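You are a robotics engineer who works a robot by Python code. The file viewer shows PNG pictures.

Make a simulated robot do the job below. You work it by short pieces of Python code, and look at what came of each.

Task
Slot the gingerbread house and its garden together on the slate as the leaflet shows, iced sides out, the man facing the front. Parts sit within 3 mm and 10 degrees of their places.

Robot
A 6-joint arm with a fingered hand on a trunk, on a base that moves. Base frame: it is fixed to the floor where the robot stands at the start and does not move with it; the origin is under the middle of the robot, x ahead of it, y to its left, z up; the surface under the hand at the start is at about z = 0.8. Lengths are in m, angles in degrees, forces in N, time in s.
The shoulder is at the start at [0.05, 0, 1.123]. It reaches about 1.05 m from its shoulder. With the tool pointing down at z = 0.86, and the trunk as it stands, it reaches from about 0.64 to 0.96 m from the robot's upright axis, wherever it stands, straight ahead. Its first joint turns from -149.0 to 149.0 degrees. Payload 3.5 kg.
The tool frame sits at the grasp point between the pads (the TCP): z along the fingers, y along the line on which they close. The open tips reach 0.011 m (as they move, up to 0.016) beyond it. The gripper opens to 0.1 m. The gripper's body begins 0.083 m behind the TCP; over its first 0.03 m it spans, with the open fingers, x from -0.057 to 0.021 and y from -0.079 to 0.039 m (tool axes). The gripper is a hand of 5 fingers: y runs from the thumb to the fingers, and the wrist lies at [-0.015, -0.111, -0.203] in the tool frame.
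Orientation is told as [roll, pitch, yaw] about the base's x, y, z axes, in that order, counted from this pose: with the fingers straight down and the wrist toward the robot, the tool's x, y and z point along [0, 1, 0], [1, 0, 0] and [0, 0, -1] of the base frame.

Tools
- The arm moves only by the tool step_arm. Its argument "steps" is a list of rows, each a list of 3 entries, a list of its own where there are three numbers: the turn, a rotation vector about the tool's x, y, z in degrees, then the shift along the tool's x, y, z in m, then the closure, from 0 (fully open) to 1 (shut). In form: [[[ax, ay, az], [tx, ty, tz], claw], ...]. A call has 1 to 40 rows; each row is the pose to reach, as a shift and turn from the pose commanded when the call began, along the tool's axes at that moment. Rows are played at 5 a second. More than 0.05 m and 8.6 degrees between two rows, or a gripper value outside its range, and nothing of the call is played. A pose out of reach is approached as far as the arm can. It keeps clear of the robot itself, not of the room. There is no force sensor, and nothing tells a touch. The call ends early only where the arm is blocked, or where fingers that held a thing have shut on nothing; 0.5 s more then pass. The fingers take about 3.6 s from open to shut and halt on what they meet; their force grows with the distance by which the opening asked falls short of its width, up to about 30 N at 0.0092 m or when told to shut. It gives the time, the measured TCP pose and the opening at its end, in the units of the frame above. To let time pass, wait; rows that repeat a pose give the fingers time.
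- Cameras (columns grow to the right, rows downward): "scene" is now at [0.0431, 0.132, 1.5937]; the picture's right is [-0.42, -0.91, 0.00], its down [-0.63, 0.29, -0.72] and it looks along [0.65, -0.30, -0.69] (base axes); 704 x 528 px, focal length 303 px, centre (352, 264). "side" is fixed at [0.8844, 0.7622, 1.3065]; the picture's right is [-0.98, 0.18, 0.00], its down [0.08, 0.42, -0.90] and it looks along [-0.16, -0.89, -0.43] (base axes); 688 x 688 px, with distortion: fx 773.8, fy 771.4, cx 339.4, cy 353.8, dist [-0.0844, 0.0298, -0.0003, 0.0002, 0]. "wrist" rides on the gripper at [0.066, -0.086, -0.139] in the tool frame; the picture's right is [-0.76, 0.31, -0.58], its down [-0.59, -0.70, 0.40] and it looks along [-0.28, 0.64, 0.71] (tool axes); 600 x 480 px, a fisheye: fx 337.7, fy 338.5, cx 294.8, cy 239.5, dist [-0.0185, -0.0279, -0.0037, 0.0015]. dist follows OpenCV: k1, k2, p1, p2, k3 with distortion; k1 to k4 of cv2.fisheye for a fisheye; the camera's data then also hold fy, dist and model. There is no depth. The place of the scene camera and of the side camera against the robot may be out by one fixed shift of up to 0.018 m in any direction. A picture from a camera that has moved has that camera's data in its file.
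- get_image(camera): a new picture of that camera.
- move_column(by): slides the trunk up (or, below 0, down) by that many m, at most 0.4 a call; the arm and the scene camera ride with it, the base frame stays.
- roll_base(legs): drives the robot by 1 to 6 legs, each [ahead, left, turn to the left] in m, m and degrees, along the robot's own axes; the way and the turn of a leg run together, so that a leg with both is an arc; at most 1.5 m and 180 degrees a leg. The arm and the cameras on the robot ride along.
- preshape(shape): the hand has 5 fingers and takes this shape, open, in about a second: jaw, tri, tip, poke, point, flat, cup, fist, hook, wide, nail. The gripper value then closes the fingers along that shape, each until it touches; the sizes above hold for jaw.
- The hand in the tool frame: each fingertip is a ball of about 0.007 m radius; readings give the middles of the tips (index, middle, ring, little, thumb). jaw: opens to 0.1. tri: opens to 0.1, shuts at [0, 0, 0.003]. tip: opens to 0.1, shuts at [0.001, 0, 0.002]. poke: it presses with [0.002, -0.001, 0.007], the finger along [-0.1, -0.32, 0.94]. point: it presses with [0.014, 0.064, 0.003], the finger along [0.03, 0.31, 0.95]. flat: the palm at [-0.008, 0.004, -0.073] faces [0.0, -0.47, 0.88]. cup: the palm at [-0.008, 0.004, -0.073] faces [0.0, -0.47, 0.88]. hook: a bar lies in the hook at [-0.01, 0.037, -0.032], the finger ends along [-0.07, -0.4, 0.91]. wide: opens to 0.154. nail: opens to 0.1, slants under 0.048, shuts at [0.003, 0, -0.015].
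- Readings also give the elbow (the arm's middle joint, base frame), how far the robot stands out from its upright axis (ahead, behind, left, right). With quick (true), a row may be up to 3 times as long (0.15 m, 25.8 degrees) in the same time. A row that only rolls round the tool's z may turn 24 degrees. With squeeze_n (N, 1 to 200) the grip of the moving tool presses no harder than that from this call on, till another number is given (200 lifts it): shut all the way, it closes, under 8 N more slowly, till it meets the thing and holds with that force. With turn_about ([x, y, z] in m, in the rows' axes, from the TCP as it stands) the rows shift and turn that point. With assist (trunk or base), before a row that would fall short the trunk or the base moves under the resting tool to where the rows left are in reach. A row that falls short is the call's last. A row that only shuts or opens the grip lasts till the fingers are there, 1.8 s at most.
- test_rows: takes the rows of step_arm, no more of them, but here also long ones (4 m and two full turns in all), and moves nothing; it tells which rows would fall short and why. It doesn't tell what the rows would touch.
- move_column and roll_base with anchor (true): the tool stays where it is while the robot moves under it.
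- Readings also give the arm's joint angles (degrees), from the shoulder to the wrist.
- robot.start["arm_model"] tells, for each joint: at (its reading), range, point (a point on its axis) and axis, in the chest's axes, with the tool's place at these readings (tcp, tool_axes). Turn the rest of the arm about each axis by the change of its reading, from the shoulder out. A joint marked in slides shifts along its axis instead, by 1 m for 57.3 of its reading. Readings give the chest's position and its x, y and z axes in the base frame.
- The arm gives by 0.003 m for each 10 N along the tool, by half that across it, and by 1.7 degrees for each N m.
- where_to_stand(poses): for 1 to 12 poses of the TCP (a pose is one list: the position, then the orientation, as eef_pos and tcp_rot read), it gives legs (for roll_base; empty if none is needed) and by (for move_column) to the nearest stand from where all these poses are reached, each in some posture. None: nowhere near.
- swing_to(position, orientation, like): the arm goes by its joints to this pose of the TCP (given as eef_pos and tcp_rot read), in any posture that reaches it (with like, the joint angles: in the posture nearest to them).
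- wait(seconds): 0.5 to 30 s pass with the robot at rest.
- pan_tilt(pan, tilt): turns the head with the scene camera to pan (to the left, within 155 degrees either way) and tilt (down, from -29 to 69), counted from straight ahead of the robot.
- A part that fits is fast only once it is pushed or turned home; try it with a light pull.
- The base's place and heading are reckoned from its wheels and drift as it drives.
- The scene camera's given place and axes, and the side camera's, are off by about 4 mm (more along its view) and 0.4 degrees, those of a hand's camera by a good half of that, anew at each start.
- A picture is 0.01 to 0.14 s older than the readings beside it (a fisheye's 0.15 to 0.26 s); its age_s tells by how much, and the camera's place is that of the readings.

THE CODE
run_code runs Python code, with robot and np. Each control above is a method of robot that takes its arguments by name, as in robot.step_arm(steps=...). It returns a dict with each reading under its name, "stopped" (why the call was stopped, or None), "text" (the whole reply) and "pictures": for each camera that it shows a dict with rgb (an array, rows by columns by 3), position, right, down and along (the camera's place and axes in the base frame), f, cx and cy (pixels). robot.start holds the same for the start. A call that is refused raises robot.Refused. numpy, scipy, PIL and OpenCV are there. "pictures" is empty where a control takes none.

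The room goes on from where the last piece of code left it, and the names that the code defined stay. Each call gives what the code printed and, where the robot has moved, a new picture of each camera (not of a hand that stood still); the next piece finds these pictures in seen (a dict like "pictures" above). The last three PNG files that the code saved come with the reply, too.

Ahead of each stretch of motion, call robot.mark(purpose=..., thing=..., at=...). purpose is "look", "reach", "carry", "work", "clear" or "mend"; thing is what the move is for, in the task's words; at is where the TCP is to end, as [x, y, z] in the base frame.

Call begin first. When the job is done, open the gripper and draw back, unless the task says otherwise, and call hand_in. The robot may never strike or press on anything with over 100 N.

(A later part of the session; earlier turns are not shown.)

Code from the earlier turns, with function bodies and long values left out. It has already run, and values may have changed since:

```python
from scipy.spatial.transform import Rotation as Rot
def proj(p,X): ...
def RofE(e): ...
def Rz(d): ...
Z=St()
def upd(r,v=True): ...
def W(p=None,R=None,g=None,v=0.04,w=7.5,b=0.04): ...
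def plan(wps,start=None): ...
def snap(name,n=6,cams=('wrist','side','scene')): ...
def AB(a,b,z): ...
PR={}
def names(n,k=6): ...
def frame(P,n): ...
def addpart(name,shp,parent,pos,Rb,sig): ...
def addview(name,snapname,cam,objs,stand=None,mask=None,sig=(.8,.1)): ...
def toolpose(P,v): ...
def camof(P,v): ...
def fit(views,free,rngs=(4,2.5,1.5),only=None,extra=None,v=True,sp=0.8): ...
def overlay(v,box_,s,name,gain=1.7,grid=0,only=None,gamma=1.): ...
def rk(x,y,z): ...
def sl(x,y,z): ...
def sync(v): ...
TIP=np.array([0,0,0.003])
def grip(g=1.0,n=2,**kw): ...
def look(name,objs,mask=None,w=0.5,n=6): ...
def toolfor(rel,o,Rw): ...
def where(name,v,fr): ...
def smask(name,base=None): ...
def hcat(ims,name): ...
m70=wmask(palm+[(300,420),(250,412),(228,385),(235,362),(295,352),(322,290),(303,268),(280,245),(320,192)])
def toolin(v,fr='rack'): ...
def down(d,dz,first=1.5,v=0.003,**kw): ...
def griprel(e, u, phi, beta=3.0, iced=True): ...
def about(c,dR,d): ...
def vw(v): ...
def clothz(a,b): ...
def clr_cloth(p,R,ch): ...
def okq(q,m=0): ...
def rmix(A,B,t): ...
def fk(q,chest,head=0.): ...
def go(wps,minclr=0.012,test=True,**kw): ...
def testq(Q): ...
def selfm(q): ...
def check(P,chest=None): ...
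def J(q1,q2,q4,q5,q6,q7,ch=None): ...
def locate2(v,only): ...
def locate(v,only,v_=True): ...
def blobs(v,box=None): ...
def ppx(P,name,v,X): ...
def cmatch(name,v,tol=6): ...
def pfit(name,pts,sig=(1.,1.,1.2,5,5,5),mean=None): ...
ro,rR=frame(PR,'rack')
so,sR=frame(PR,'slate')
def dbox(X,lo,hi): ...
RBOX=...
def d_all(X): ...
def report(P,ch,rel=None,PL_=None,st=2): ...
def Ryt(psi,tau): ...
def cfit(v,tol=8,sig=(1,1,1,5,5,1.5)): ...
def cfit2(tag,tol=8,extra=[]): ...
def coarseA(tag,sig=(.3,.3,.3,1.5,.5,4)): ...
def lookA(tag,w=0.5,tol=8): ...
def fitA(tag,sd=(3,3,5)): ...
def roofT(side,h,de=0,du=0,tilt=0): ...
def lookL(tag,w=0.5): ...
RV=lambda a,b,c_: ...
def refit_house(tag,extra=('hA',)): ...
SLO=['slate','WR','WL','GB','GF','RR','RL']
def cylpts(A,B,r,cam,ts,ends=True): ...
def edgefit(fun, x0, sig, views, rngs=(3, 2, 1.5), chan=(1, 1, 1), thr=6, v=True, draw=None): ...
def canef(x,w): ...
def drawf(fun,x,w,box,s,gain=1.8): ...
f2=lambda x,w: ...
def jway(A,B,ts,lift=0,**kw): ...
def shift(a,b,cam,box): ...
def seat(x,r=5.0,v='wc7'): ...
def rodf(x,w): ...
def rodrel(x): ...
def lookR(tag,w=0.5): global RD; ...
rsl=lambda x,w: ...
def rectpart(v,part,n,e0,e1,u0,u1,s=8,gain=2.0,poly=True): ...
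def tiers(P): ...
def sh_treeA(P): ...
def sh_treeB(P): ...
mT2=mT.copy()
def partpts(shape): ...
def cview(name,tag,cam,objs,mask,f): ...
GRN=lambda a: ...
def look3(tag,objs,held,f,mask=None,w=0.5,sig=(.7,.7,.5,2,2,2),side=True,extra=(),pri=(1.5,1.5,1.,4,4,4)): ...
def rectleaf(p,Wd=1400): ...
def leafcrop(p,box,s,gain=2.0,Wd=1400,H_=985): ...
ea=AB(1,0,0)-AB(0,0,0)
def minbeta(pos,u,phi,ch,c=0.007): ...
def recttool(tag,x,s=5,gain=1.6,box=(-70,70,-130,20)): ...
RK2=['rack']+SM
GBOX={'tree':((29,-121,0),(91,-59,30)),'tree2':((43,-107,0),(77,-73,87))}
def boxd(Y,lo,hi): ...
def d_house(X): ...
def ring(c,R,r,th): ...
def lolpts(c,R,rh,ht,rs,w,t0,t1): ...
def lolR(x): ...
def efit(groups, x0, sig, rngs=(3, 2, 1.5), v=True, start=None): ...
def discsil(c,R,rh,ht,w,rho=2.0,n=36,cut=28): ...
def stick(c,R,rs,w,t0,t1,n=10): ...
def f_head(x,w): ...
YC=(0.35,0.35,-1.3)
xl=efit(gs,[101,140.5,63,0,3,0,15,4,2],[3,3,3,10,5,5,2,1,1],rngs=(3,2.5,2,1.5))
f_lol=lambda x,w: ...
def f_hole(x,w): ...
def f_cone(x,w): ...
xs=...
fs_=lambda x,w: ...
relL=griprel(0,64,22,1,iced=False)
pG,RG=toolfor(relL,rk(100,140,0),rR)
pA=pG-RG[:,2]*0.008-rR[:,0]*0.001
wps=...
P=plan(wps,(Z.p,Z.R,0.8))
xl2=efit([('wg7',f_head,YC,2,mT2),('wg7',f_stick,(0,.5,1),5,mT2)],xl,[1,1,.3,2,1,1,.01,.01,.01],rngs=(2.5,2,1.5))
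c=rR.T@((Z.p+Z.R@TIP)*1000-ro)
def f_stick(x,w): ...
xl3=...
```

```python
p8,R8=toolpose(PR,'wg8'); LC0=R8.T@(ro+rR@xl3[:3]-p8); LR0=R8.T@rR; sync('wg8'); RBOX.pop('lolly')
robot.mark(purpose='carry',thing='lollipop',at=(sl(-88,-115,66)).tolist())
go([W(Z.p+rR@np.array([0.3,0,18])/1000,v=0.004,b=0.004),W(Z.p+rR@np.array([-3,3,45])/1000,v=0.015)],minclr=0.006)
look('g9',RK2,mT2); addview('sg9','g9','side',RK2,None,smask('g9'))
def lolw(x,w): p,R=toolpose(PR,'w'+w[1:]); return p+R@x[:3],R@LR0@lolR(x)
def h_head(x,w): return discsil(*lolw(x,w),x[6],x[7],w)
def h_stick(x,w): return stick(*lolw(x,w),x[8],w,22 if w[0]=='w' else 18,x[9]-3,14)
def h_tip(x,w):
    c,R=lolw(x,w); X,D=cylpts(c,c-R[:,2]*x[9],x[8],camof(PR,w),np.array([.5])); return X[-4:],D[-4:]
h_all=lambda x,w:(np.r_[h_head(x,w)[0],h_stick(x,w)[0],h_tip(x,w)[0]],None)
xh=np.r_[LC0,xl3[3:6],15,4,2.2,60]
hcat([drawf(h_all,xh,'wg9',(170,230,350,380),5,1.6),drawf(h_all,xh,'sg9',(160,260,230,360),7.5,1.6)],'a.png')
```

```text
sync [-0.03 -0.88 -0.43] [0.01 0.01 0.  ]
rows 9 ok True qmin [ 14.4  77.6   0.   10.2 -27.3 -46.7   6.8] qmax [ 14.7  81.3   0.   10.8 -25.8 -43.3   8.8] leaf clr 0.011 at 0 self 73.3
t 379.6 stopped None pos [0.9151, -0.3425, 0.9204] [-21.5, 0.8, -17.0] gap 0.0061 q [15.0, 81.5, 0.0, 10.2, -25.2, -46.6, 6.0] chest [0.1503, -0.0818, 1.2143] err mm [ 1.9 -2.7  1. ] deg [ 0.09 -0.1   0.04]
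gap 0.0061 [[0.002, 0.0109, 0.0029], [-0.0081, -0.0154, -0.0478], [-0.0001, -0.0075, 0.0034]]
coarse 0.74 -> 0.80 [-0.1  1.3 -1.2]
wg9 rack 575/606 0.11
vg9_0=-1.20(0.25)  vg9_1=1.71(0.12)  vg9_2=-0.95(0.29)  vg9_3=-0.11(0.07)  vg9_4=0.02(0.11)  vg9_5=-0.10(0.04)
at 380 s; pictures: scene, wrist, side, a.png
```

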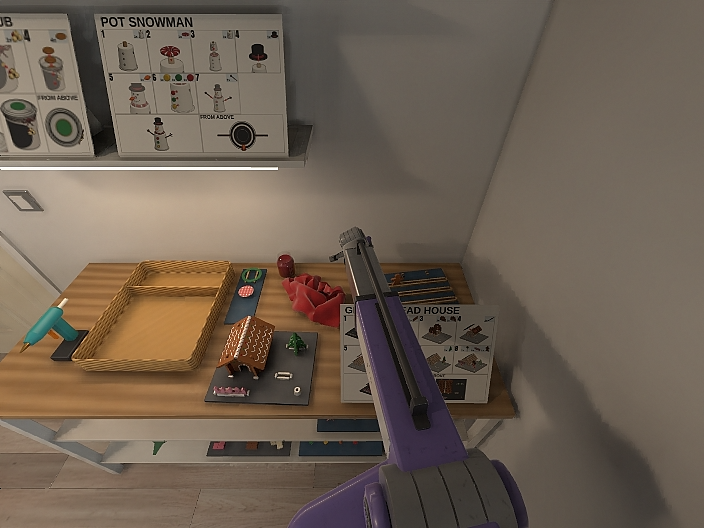

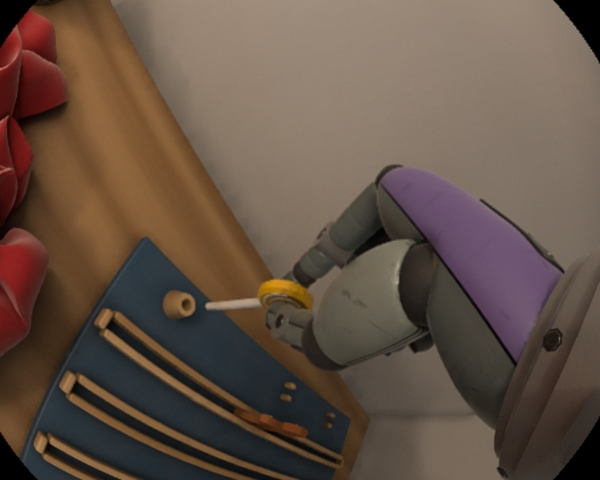

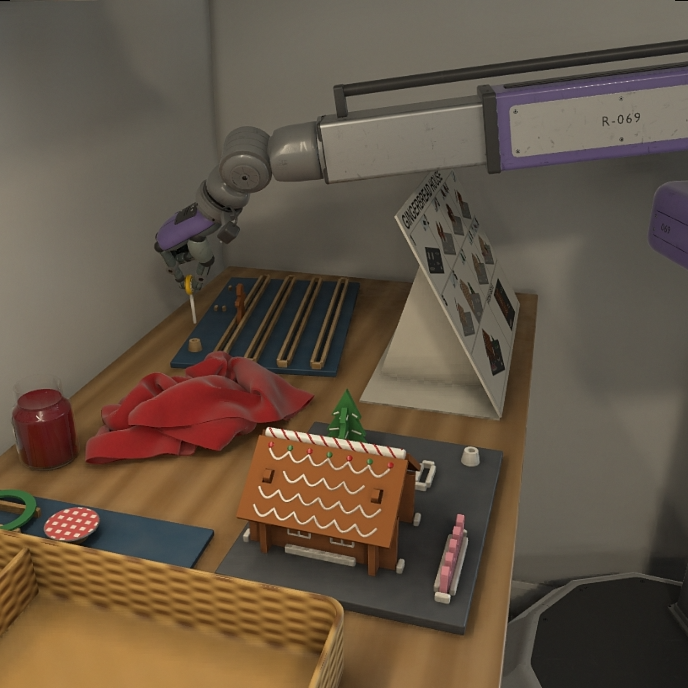

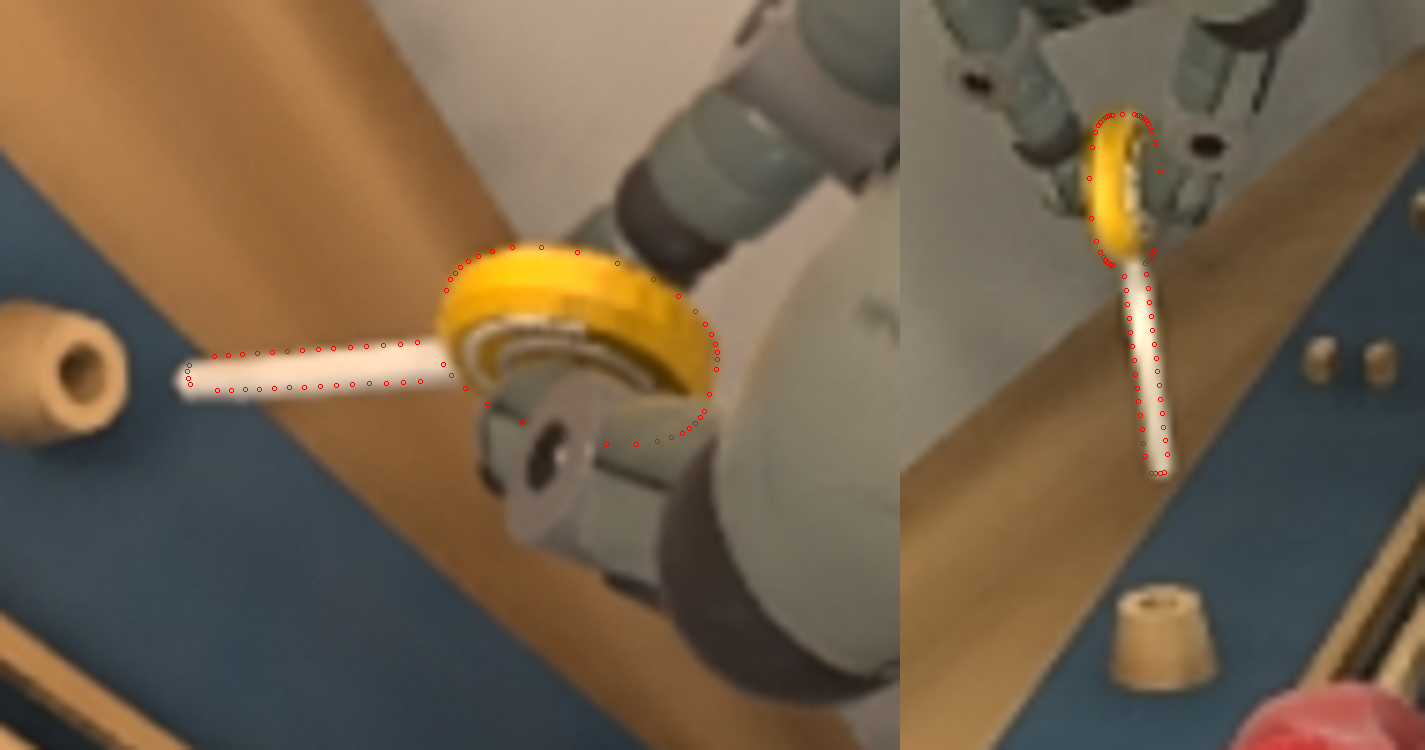

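```python
SC_=(0,.5,1)
def fitlol(tag,x0,sig=(1,1,1,3,3,3,.01,.01,.2,1.),tip=True,ms=None):
    w,s='w'+tag,'s'+tag
    gs=[(w,h_head,(0.6,0.5,-0.9),2,mT2),(w,h_stick,SC_,5,mT2),(s,h_stick,SC_,5,ms)]+([(w,h_tip,SC_,5,mT2),(s,h_tip,SC_,5,ms)] if tip else [])
    x=efit(gs,x0,sig,rngs=(4,3,2,1.5)); c,R=lolw(x,w); t=c-R[:,2]*x[9]
    print('tip in slate',np.round(sR.T@(t-so),2),'head',np.round(sR.T@(c-so),2),'yaw,pitch,roll',np.round(Rot.from_matrix(sR.T@R).as_euler('ZYX',degrees=True),2))
    p,Rt=toolpose(PR,w); return x,(Rt.T@(t-p)/1000,Rt.T@R)
xh,rel=fitlol('g9',np.r_[LC0,2,1.75,0.4,15,4,2.2,62.3])
hcat([drawf(h_all,xh,'wg9',(170,230,350,380),5,1.6),drawf(h_all,xh,'sg9',(160,260,230,360),7.5,1.6)],'a.png')
sync('wg9')
PT=np.array([[0,0,0],[0,0,20],[0,0,40],[0,15,62],[0,-15,62],[0,0,77]])/1000
pH,RH=toolfor(rel,sl(-85,-115,24),sR)
pM=AB(0.765,0.285,0.995)
wps=[W(AB(0.96,0.10,0.975),v=0.035,b=0.04),W(pM,RH,v=0.04)]
P=plan(wps); check(P); report(P,Z.chest,rel,PT)
for t in (0.5,1):
    d=-0.13*t*ea; report([(pM+d,RH,1)],Z.chest+d,rel,PT)
ch=Z.chest-0.13*ea
P=plan([W(pH+[0,0,0.045],b=0.035),W(pH,v=0.01)],(pM-0.13*ea,RH,1.0)); check(P,ch); report(P,ch,rel,PT)
```

```text
efit [0.78, 4.49, 4.86, 4.08, 3.61, 1.93, 15.0, 4.0, 2.43, 59.62] sd [0.31, 0.44, 0.67, 1.37, 0.55, 0.74, 0.01, 0.01, 0.06, 0.76] [('wg9', 23), ('wg9', 28), ('sg9', 28), ('wg9', 4), ('sg9', 4)] med px 0.17
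tip in slate [ 362.64 -303.03   44.09] head [ 366.84 -304.01  103.56] yaw,pitch,roll [14.29  3.68  1.91]
sync [ 0.32 -0.22 -0.36] [-0.01  0.07 -0.03]
rows 11 ok True qmin [-14.6  81.8   0.    4.8 -44.5 -74.7   6.7] qmax [ 14.2  86.6   0.   10.1 -25.6 -47.4  45.7] leaf clr 0.046 at 0 self 45.3
[0.97  0.08  0.925] [ 14.  82.   0.  10. -26. -47.   7.] part ('rails', 42) hand ('leaf', 46)
[0.954 0.104 0.969] [ 12.  86.   0.   9. -27. -52.   8.] part ('rails', 86) hand ('leaf', 76)
[0.899 0.157 0.981] [  5.  86.   0.   7. -33. -57.  20.] part ('cloth', 67) hand ('leaf', 82)
[0.843 0.211 0.987] [ -3.  86.   0.   6. -39. -64.  32.] part ('cloth', 74) hand ('leaf', 89)
[0.787 0.264 0.993] [-11.  87.   0.   5. -43. -71.  42.] part ('cloth', 77) hand ('house', 123)
[0.765 0.285 0.995] [-15.  87.   0.   5. -44. -75.  46.] part ('house', 83) hand ('house', 113)
[0.765 0.285 0.995] [-15.  87.   0.   5. -44. -75.  46.] part ('house', 83) hand ('house', 113)
[0.7   0.285 0.995] [-15.  87.   0.   5. -44. -75.  46.] part ('house', 35) hand ('house', 88)
[0.7   0.285 0.995] [-15.  87.   0.   5. -44. -75.  46.] part ('house', 35) hand ('house', 88)
[0.635 0.285 0.995] [-15.  87.   0.   5. -44. -75.  46.] part ('house', 38) hand ('house', 91)
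[0.635 0.285 0.995] [-15.  87.   0.   5. -44. -75.  46.] part ('house', 38) hand ('house', 91)
rows 10 ok True qmin [-22.6  75.    0.    0.7 -47.3 -75.5  46.4] qmax [-15.1  86.3   0.    4.5 -44.6 -72.3  60.2] leaf clr 0.127 at 0 self 44.5
[0.628 0.285 0.992] [-15.  86.   0.   4. -45. -75.  46.] part ('house', 40) hand ('house', 90)
[0.574 0.284 0.966] [-19.  83.   0.   2. -46. -75.  51.] part ('house', 80) hand ('leaf', 102)
[0.532 0.283 0.939] [-22.  80.   0.   1. -46. -75.  56.] part ('cloth', 75) hand ('house', 109)
[0.526 0.283 0.916] [-23.  77.   0.   1. -47. -74.  59.] part ('cloth', 52) hand ('house', 100)
[0.526 0.283 0.901] [-23.  75.   0.   1. -47. -72.  60.] part ('cloth', 37) hand ('house', 89)
[0.526 0.283 0.899] [-23.  75.   0.   1. -47. -72.  60.] part ('cloth', 35) hand ('house', 88)
at 380 s; pictures: a.png
```

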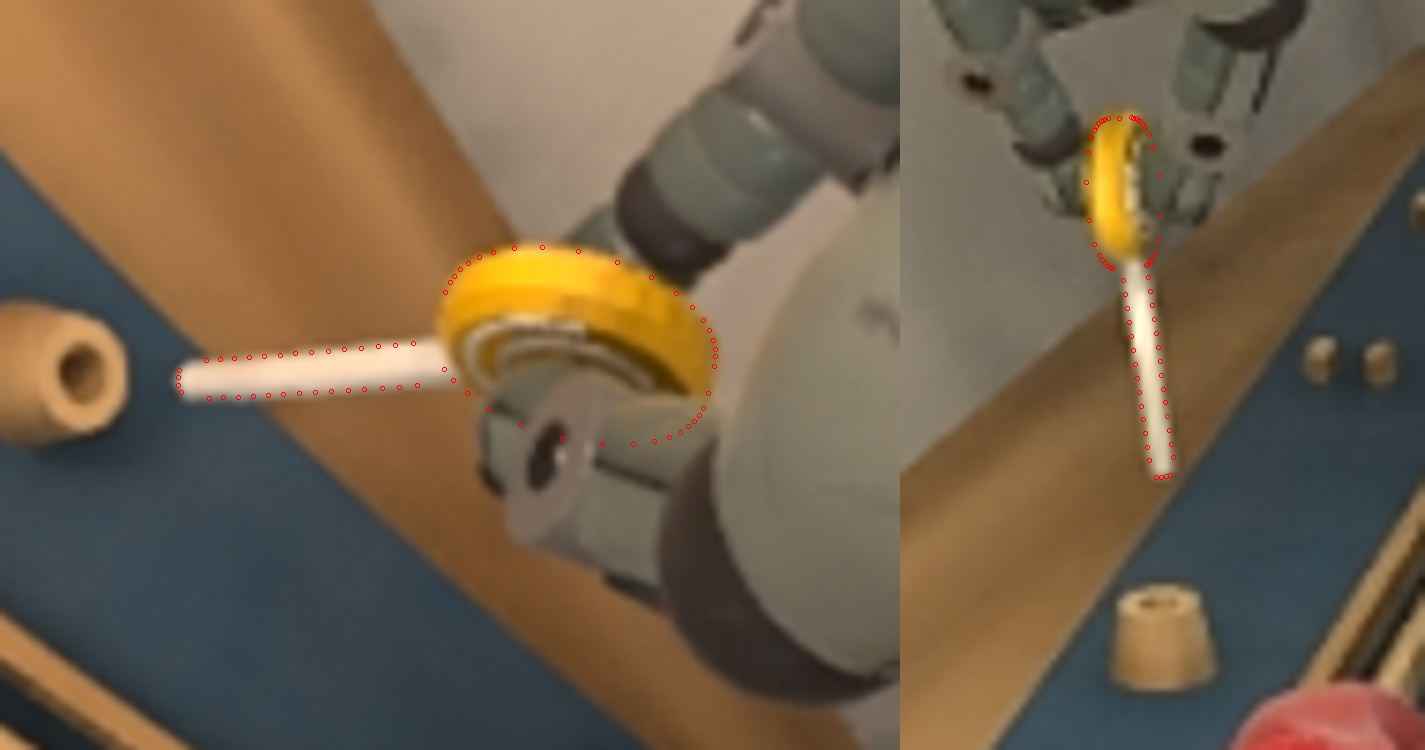

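```python
go(wps)
h=np.radians(Z.last['robot x, y, heading'][2]); d=-0.13*ea; leg=[float(d[0]*np.cos(h)+d[1]*np.sin(h)),float(-d[0]*np.sin(h)+d[1]*np.cos(h)),0]
r=robot.roll_base(legs=[leg]); upd(r); print(r['stopped'],r['robot x, y, heading'],Z.head)
Z.p=np.array(r['eef_pos']); Z.R=RofE(r['tcp_rot'])
r=robot.wait(seconds=0.5); upd(r,False); snap('h1'); addview('wh1','h1','wrist',SLO,None,mT2); locate2('wh1',['slate','RR','RL','FE','TA','TB'])
addview('sh1','h1','side',SLO,None,smask('h1'))
xh,rel=fitlol('h1',np.r_[xh[:9],60.5],sig=(1,1,1,3,3,3,.01,.01,.2,.5))
overlay('wh1',(0,100,500,480),2,'a.png')
u=proj(camof(PR,'sh1'),Z.p)[0].astype(int)
hcat([drawf(h_all,xh,'wh1',(170,230,350,380),5,1.6),drawf(h_all,xh,'sh1',(u[0]-35,u[1]-25,u[0]+35,u[1]+75),7.5,1.6)],'b.png')
```

```text
rows 11 ok True qmin [-14.6  81.8   0.    4.8 -44.5 -74.7   6.7] qmax [ 14.2  86.6   0.   10.1 -25.6 -47.4  45.7] leaf clr 0.046 at 0 self 45.3
t 383.1 stopped None pos [0.8139, -0.0666, 0.9953] [-23.3, -2.7, -31.3] gap 0.0024 q [-14.0, 86.9, 0.0, 4.7, -44.2, -74.5, 45.1] chest [0.1506, -0.0804, 1.2145] err mm [ 0.1 -1.6  0.3] deg [ 0.06  0.18 -0.03]
t 384.7 stopped None pos [0.6926, -0.0133, 0.997] [-23.3, -2.7, -31.3] gap 0.0024 q [-13.9, 86.9, 0.0, 4.7, -44.2, -74.5, 45.0] chest [0.0283, -0.0235, 1.2141] err mm [-121.2   51.7    2. ] deg [ 0.06  0.18 -0.03]
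None [0.0236, -0.0237, -0.2] -0.2
coarse 0.61 -> 0.74 [-0.2  2.2 -0.5 -0.1]
wh1 slate 236/242 0.22|RR 177/185 0.16|RL 95/104 0.18|TA 76/84 0.47|TB 84/103 0.35
vh1_0=-0.01(0.25)  vh1_1=2.19(0.19)  vh1_2=-0.07(0.13)  vh1_3=0.04(0.07)  vh1_4=0.06(0.08)  vh1_5=-0.02(0.06)
efit [1.24, 3.61, 3.25, 3.34, 0.92, 0.68, 15.0, 4.0, 2.54, 60.33] sd [0.22, 0.3, 0.45, 1.23, 0.34, 0.45, 0.01, 0.01, 0.06, 0.43] [('wh1', 24), ('wh1', 28), ('sh1', 26), ('wh1', 4), ('sh1', 4)] med px 0.19
tip in slate [  23.61 -111.93  122.47] head [  21.1  -110.55  182.73] yaw,pitch,roll [-0.63 -2.4  -1.28]
at 385 s; pictures: scene, wrist, side, a.png, b.png
```

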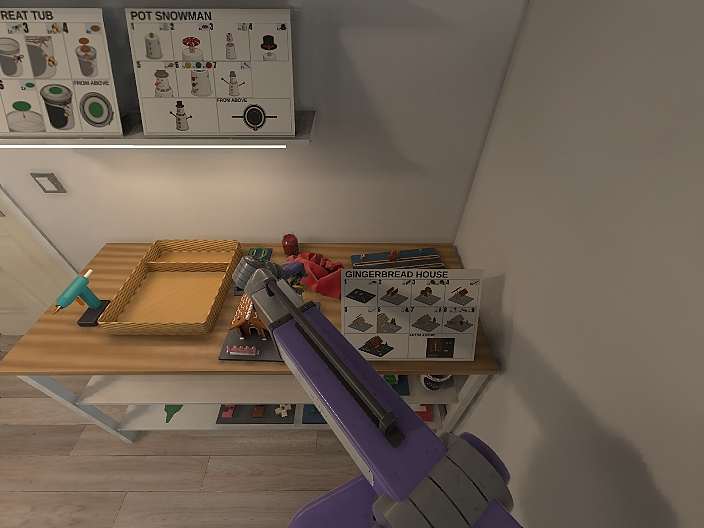

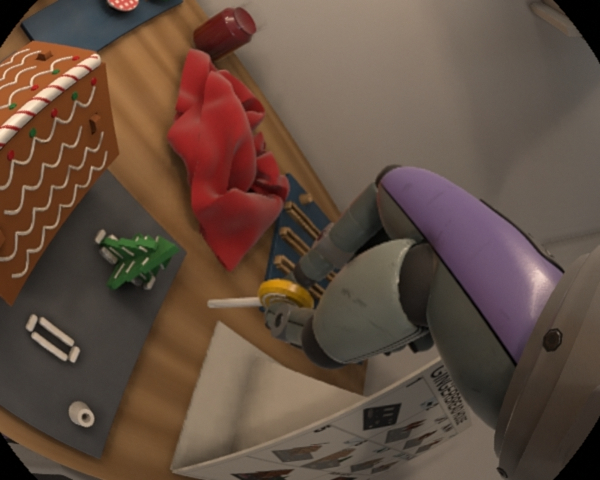

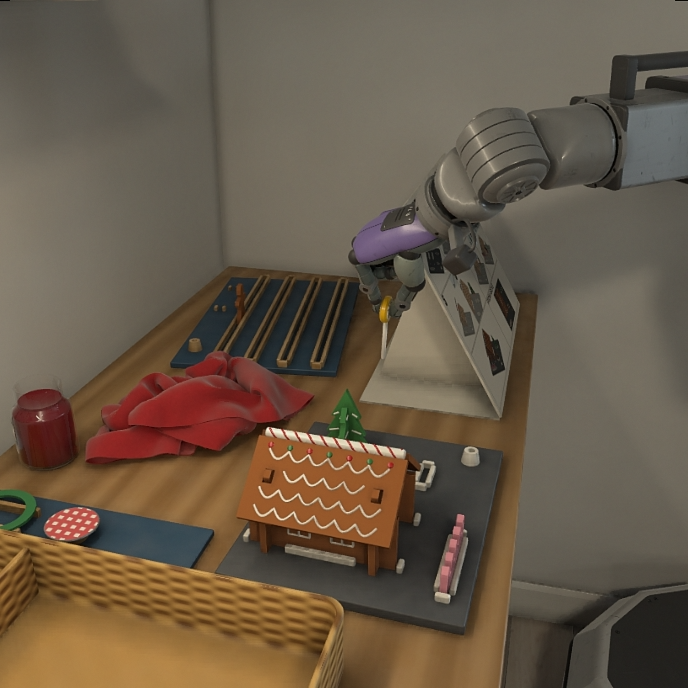

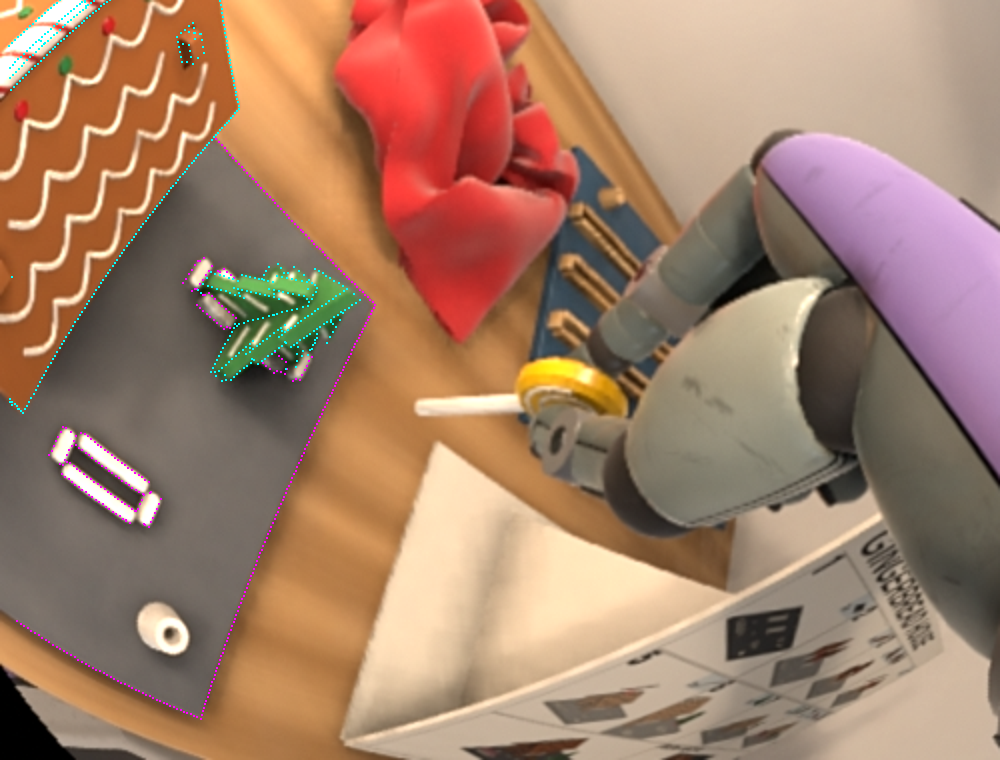

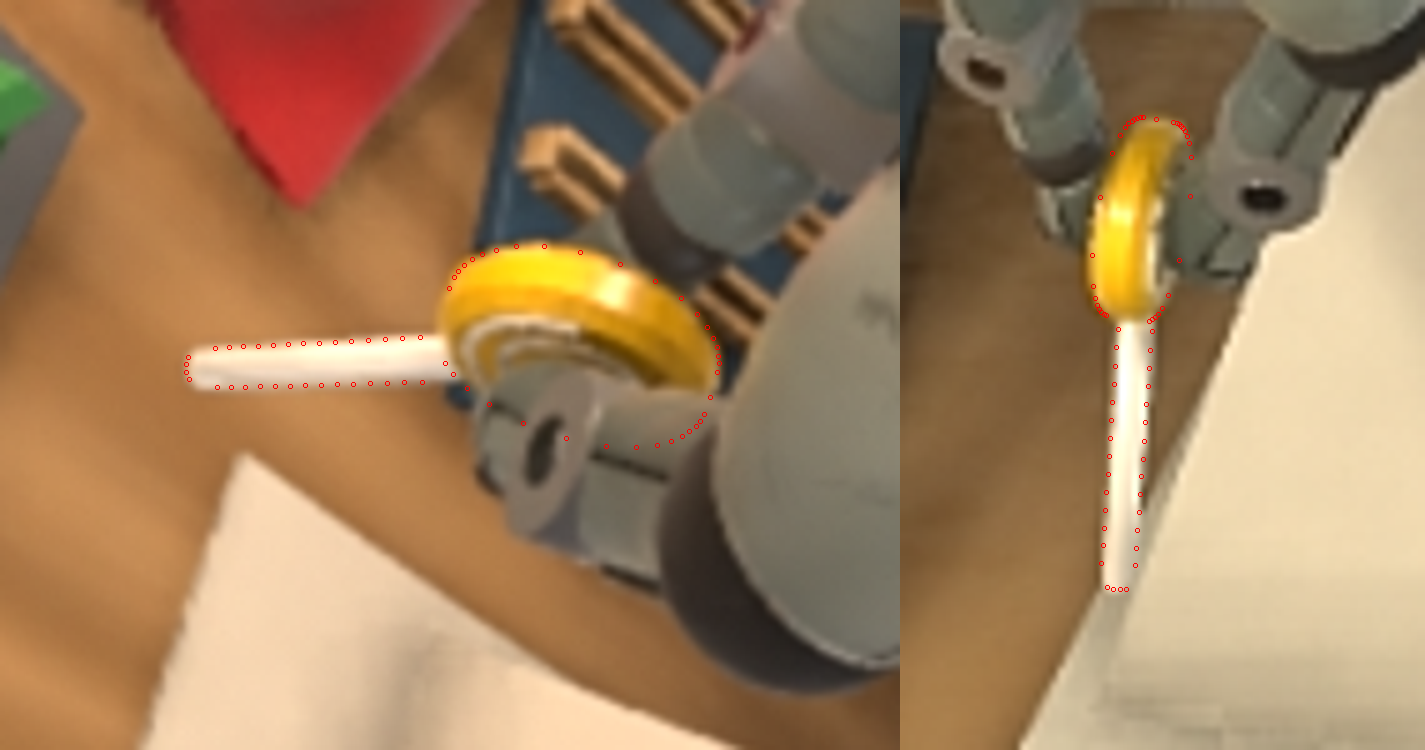

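```python
sync('wh1'); DRIFT=[0,1.5,0,0,0,-0.03]
pH,RH=toolfor(rel,sl(-85,-115,23.5),sR)
go([W(pH+[0,0,0.045],RH,b=0.035),W(pH,v=0.008)])
def looklol(tag):
    global xh,rel
    look(tag,SLO,mT2); addview('s'+tag,tag,'side',SLO,None,smask(tag))
    xh,rel=fitlol(tag,np.r_[xh[:9],60.3],sig=(1,1,1,3,3,3,.01,.01,.2,.3)); sync('w'+tag)
def drawlol(tag):
    f=lambda x,w:(np.r_[h_all(x,w)[0],f_hole(xs,w)[0]],None); u=proj(camof(PR,'s'+tag),Z.p)[0].astype(int)
    hcat([drawf(f,xh,'w'+tag,(170,250,330,360),6,1.4),drawf(f,xh,'s'+tag,(u[0]-35,u[1]-22,u[0]+35,u[1]+98),7,1.3)],'a.png')
looklol('h2'); drawlol('h2')
```

```text
sync [ 0.77  1.93 -0.34] [0.02 0.13 0.05]
rows 11 ok True qmin [-20.7  75.8   0.    0.9 -44.1 -74.9  45.4] qmax [-14.4  86.5   0.    4.6 -43.2 -71.2  56.6] leaf clr 0.125 at 0 self 45.1
t 387.7 stopped None pos [0.5969, 0.0296, 0.8984] [-22.0, 0.0, -30.3] gap 0.0024 q [-20.4, 75.8, 0.0, 1.0, -43.9, -70.8, 56.3] chest [0.0285, -0.0236, 1.2141] err mm [ 0.1 -2.9  0.5] deg [ 0.25 -0.03  0.32]
gap 0.0024 [[0.0006, 0.0119, 0.0033], [-0.0079, -0.0149, -0.0496], [0.001, -0.0075, 0.0028]]
coarse 0.72 -> 0.76 [-0.2  0.7 -0.2]
wh2 slate 371/380 0.17
vh2_0=-0.12(0.15)  vh2_1=2.47(0.23)  vh2_2=-0.22(0.22)  vh2_3=-0.07(0.10)  vh2_4=0.02(0.08)  vh2_5=-0.03(0.06)
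efit [1.01, 3.71, 3.64, 2.94, 0.75, 1.14, 15.0, 4.0, 2.54, 60.35] sd [0.19, 0.25, 0.38, 1.26, 0.29, 0.38, 0.01, 0.01, 0.06, 0.29] [('wh2', 22), ('wh2', 28), ('sh2', 28), ('wh2', 3), ('sh2', 2)] med px 0.16
tip in slate [ -85.19 -115.     23.46] head [ -85.21 -115.63   83.81] yaw,pitch,roll [-0.14 -0.02  0.6 ]
sync [-0.38 -0.12  0.26] [0.19 0.08 0.26]
at 388 s; pictures: scene, wrist, side, a.png
```

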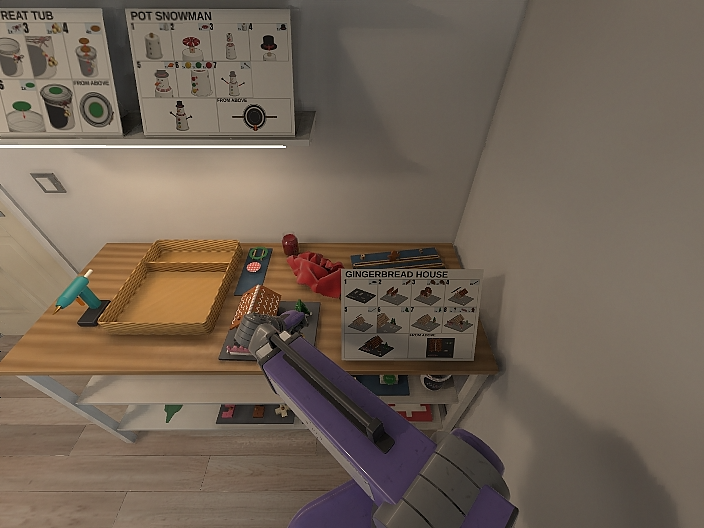

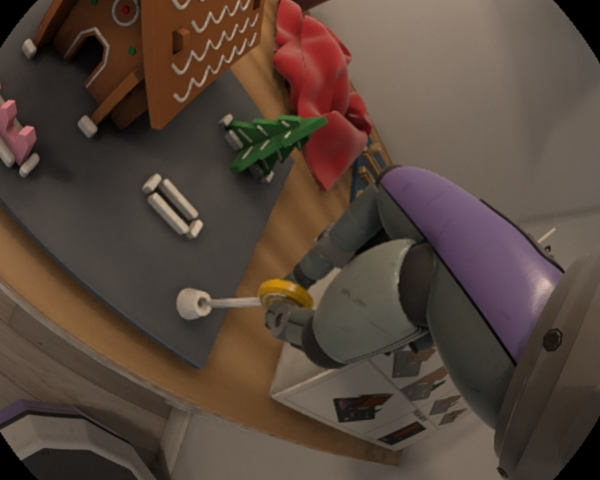

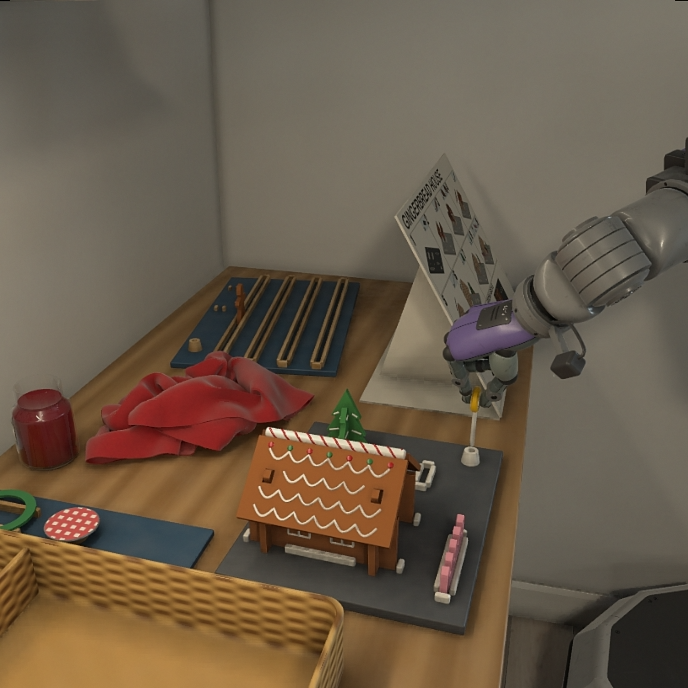

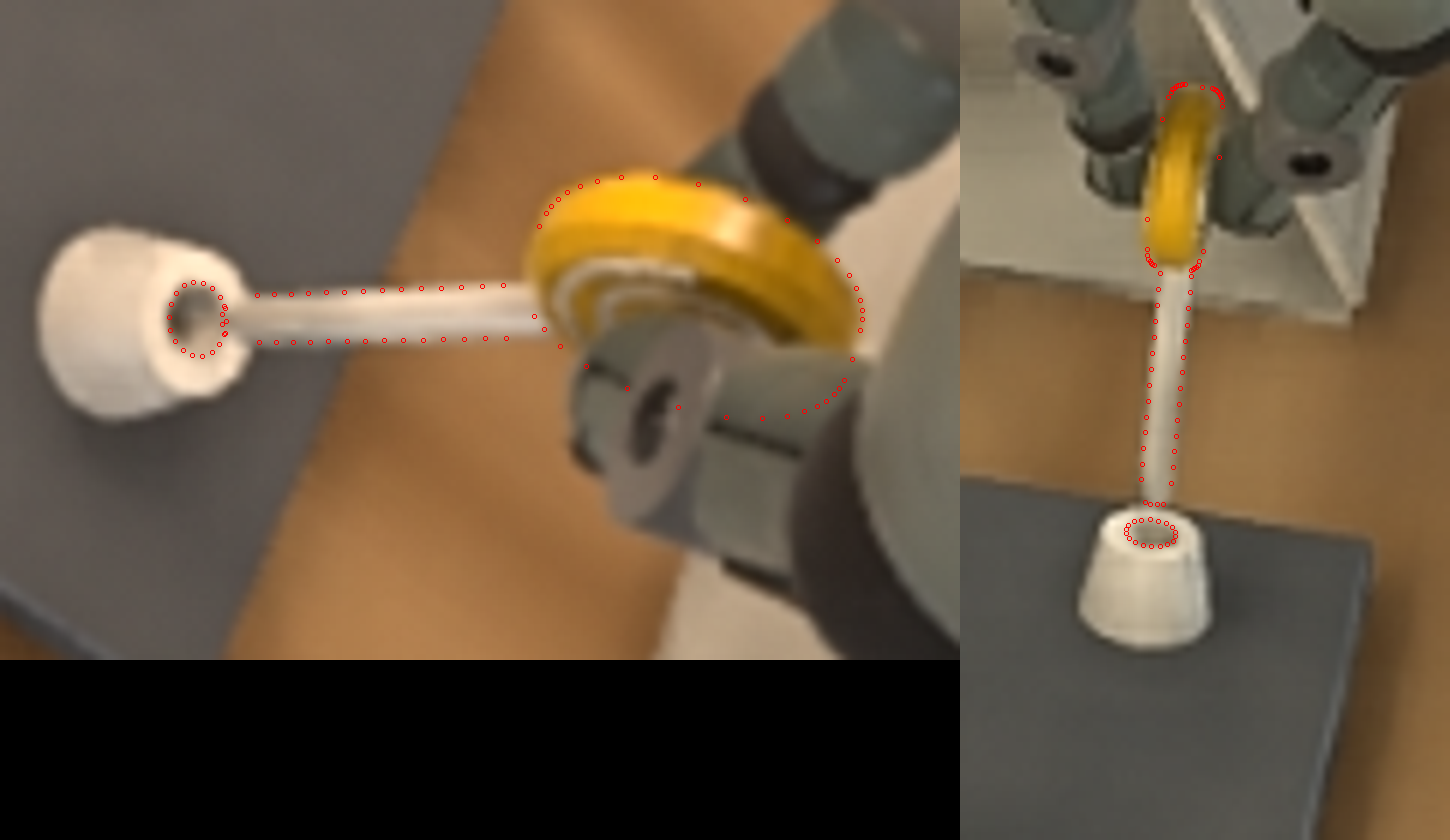

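```python
def h_stick(x,w):
    c,R=lolw(x,w); return stick(c,R,x[8],w,22 if w[0]=='w' else 18,TMAX,14)
def looklol(tag):
    global xh,rel,TMAX
    look(tag,SLO,mT2); addview('s'+tag,tag,'side',SLO,None,smask(tag)); TMAX=min(57,(lolw(xh,'w'+tag)[0]-so)[2]-27)
    xh,rel=fitlol(tag,np.r_[xh[:9],60.3],sig=(1,1,1,3,3,3,.01,.01,.2,.01),tip=False); sync('w'+tag)
down([0.1,0.1],13,first=2,v=0.003)
looklol('h3'); drawlol('h3')
```

```text
rows 7 ok True qmin [-20.6  74.4   0.    1.1 -44.2 -71.   56.3] qmax [-20.6  75.8   0.    1.3 -43.9 -70.   57.3] leaf clr 0.132 at 6 self 49.0
t 389.7 stopped None pos [0.5969, 0.0306, 0.8853] [-22.0, 0.0, -30.3] gap 0.0002 q [-20.4, 74.3, 0.0, 1.2, -44.2, -69.7, 57.3] chest [0.0285, -0.0236, 1.2141] err mm [ 0.4 -1.8  0.1] deg [ 0.06 -0.11  0.06]
gap 0.001 [[0.0007, 0.0101, 0.0021], [-0.0079, -0.0149, -0.0496], [0.0, -0.0081, 0.0034]]
coarse 0.76 -> 0.77 [ 0.3 -0.2 -0.1]
wh3 slate 380/391 0.18
vh3_0=0.32(0.13)  vh3_1=1.59(0.21)  vh3_2=0.21(0.21)  vh3_3=-0.08(0.09)  vh3_4=0.07(0.08)  vh3_5=-0.01(0.05)
efit [0.84, 2.12, 3.93, 5.91, -1.57, 1.41, 15.0, 4.0, 2.56, 60.3] sd [0.25, 0.34, 0.53, 1.33, 0.51, 0.85, 0.01, 0.01, 0.05, 0.01] [('wh3', 21), ('wh3', 28), ('sh3', 28)] med px 0.12
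tip in slate [ -84.45 -114.69   10.16] head [ -86.84 -115.64   70.41] yaw,pitch,roll [ 2.85 -2.31  0.79]
sync [-0.08  0.1  -0.19] [-0.03  0.02 -0.  ]
at 390 s; pictures: scene, wrist, side, a.png
```

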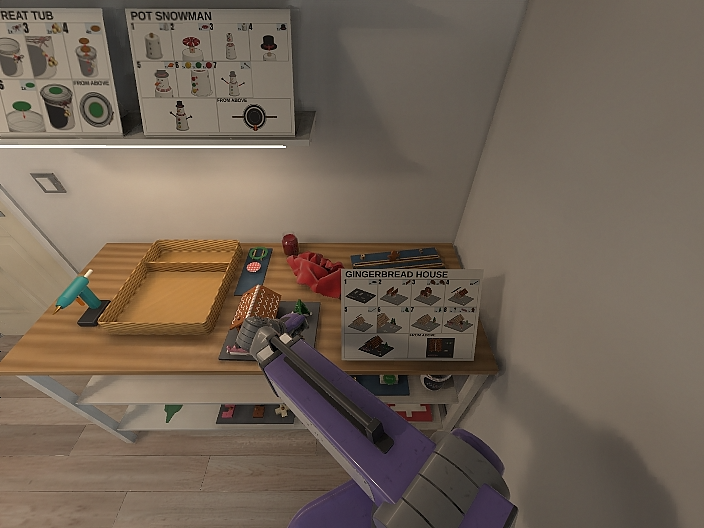

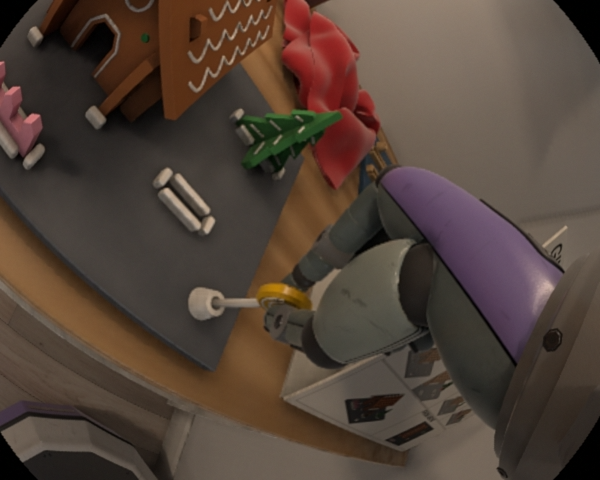

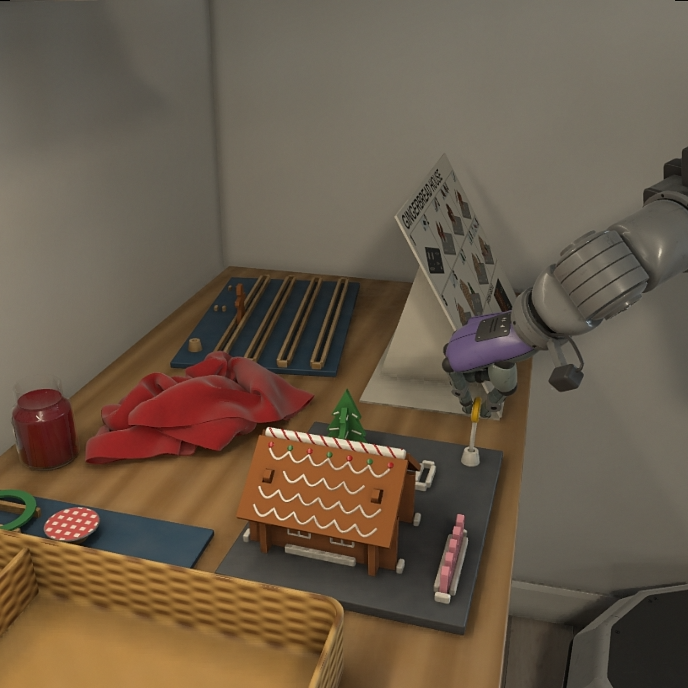

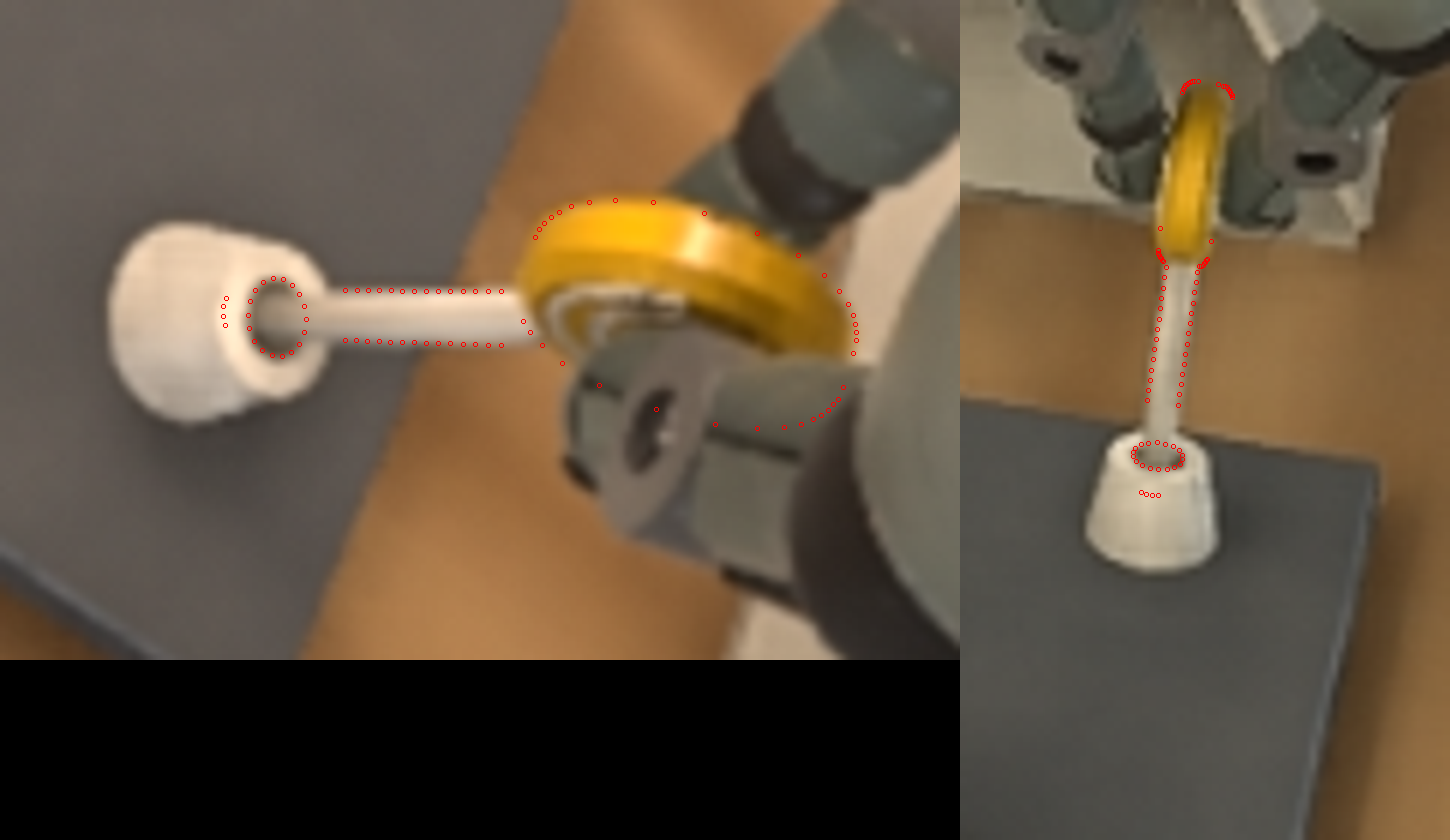

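```python
p,R=about(sl(-86.8,-115.6,70),Rz(-2.0),sR@np.array([1.7,0.6,-2])/1000)
go([W(p,R,v=0.0015,w=1,b=0.001),W(p-[0,0,0.0072],v=0.002)])
looklol('h4'); drawlol('h4')
```

```text
rows 8 ok True qmin [-20.6  73.6   0.    1.4 -44.4 -71.2  57.5] qmax [-20.6  74.4   0.    1.8 -44.2 -70.1  59.4] leaf clr 0.13 at 7 self 48.8
t 392.1 stopped None pos [0.597, 0.0307, 0.876] [-22.1, -0.4, -32.5] gap 0.0016 q [-20.6, 73.4, 0.0, 1.7, -44.8, -70.6, 59.9] chest [0.0283, -0.0236, 1.2142] err mm [-1.3 -1.6  0.2] deg [-0.21 -0.42 -0.14]
gap 0.0016 [[0.0007, 0.0101, 0.0021], [-0.0079, -0.0149, -0.0496], [0.0, -0.0081, 0.0034]]
coarse 0.75 -> 0.76 [ 0.3  0.  -0. ]
wh4 slate 375/381 0.17
vh4_0=0.35(0.12)  vh4_1=1.60(0.20)  vh4_2=0.21(0.19)  vh4_3=-0.07(0.09)  vh4_4=0.09(0.07)  vh4_5=-0.03(0.05)
efit [0.68, 1.92, 2.79, 3.77, 0.07, 0.79, 15.0, 4.0, 2.65, 60.3] sd [0.26, 0.36, 0.58, 1.21, 0.67, 1.0, 0.01, 0.01, 0.05, 0.01] [('wh4', 22), ('wh4', 28), ('sh4', 28)] med px 0.12
tip in slate [ -84.2  -114.63    2.31] head [ -85.38 -114.6    62.6 ] yaw,pitch,roll [-1.42 -1.12 -0.  ]
sync [-0.    0.18  0.26] [-0.38 -0.28 -0.12]
at 393 s; pictures: scene, wrist, side, a.png
```

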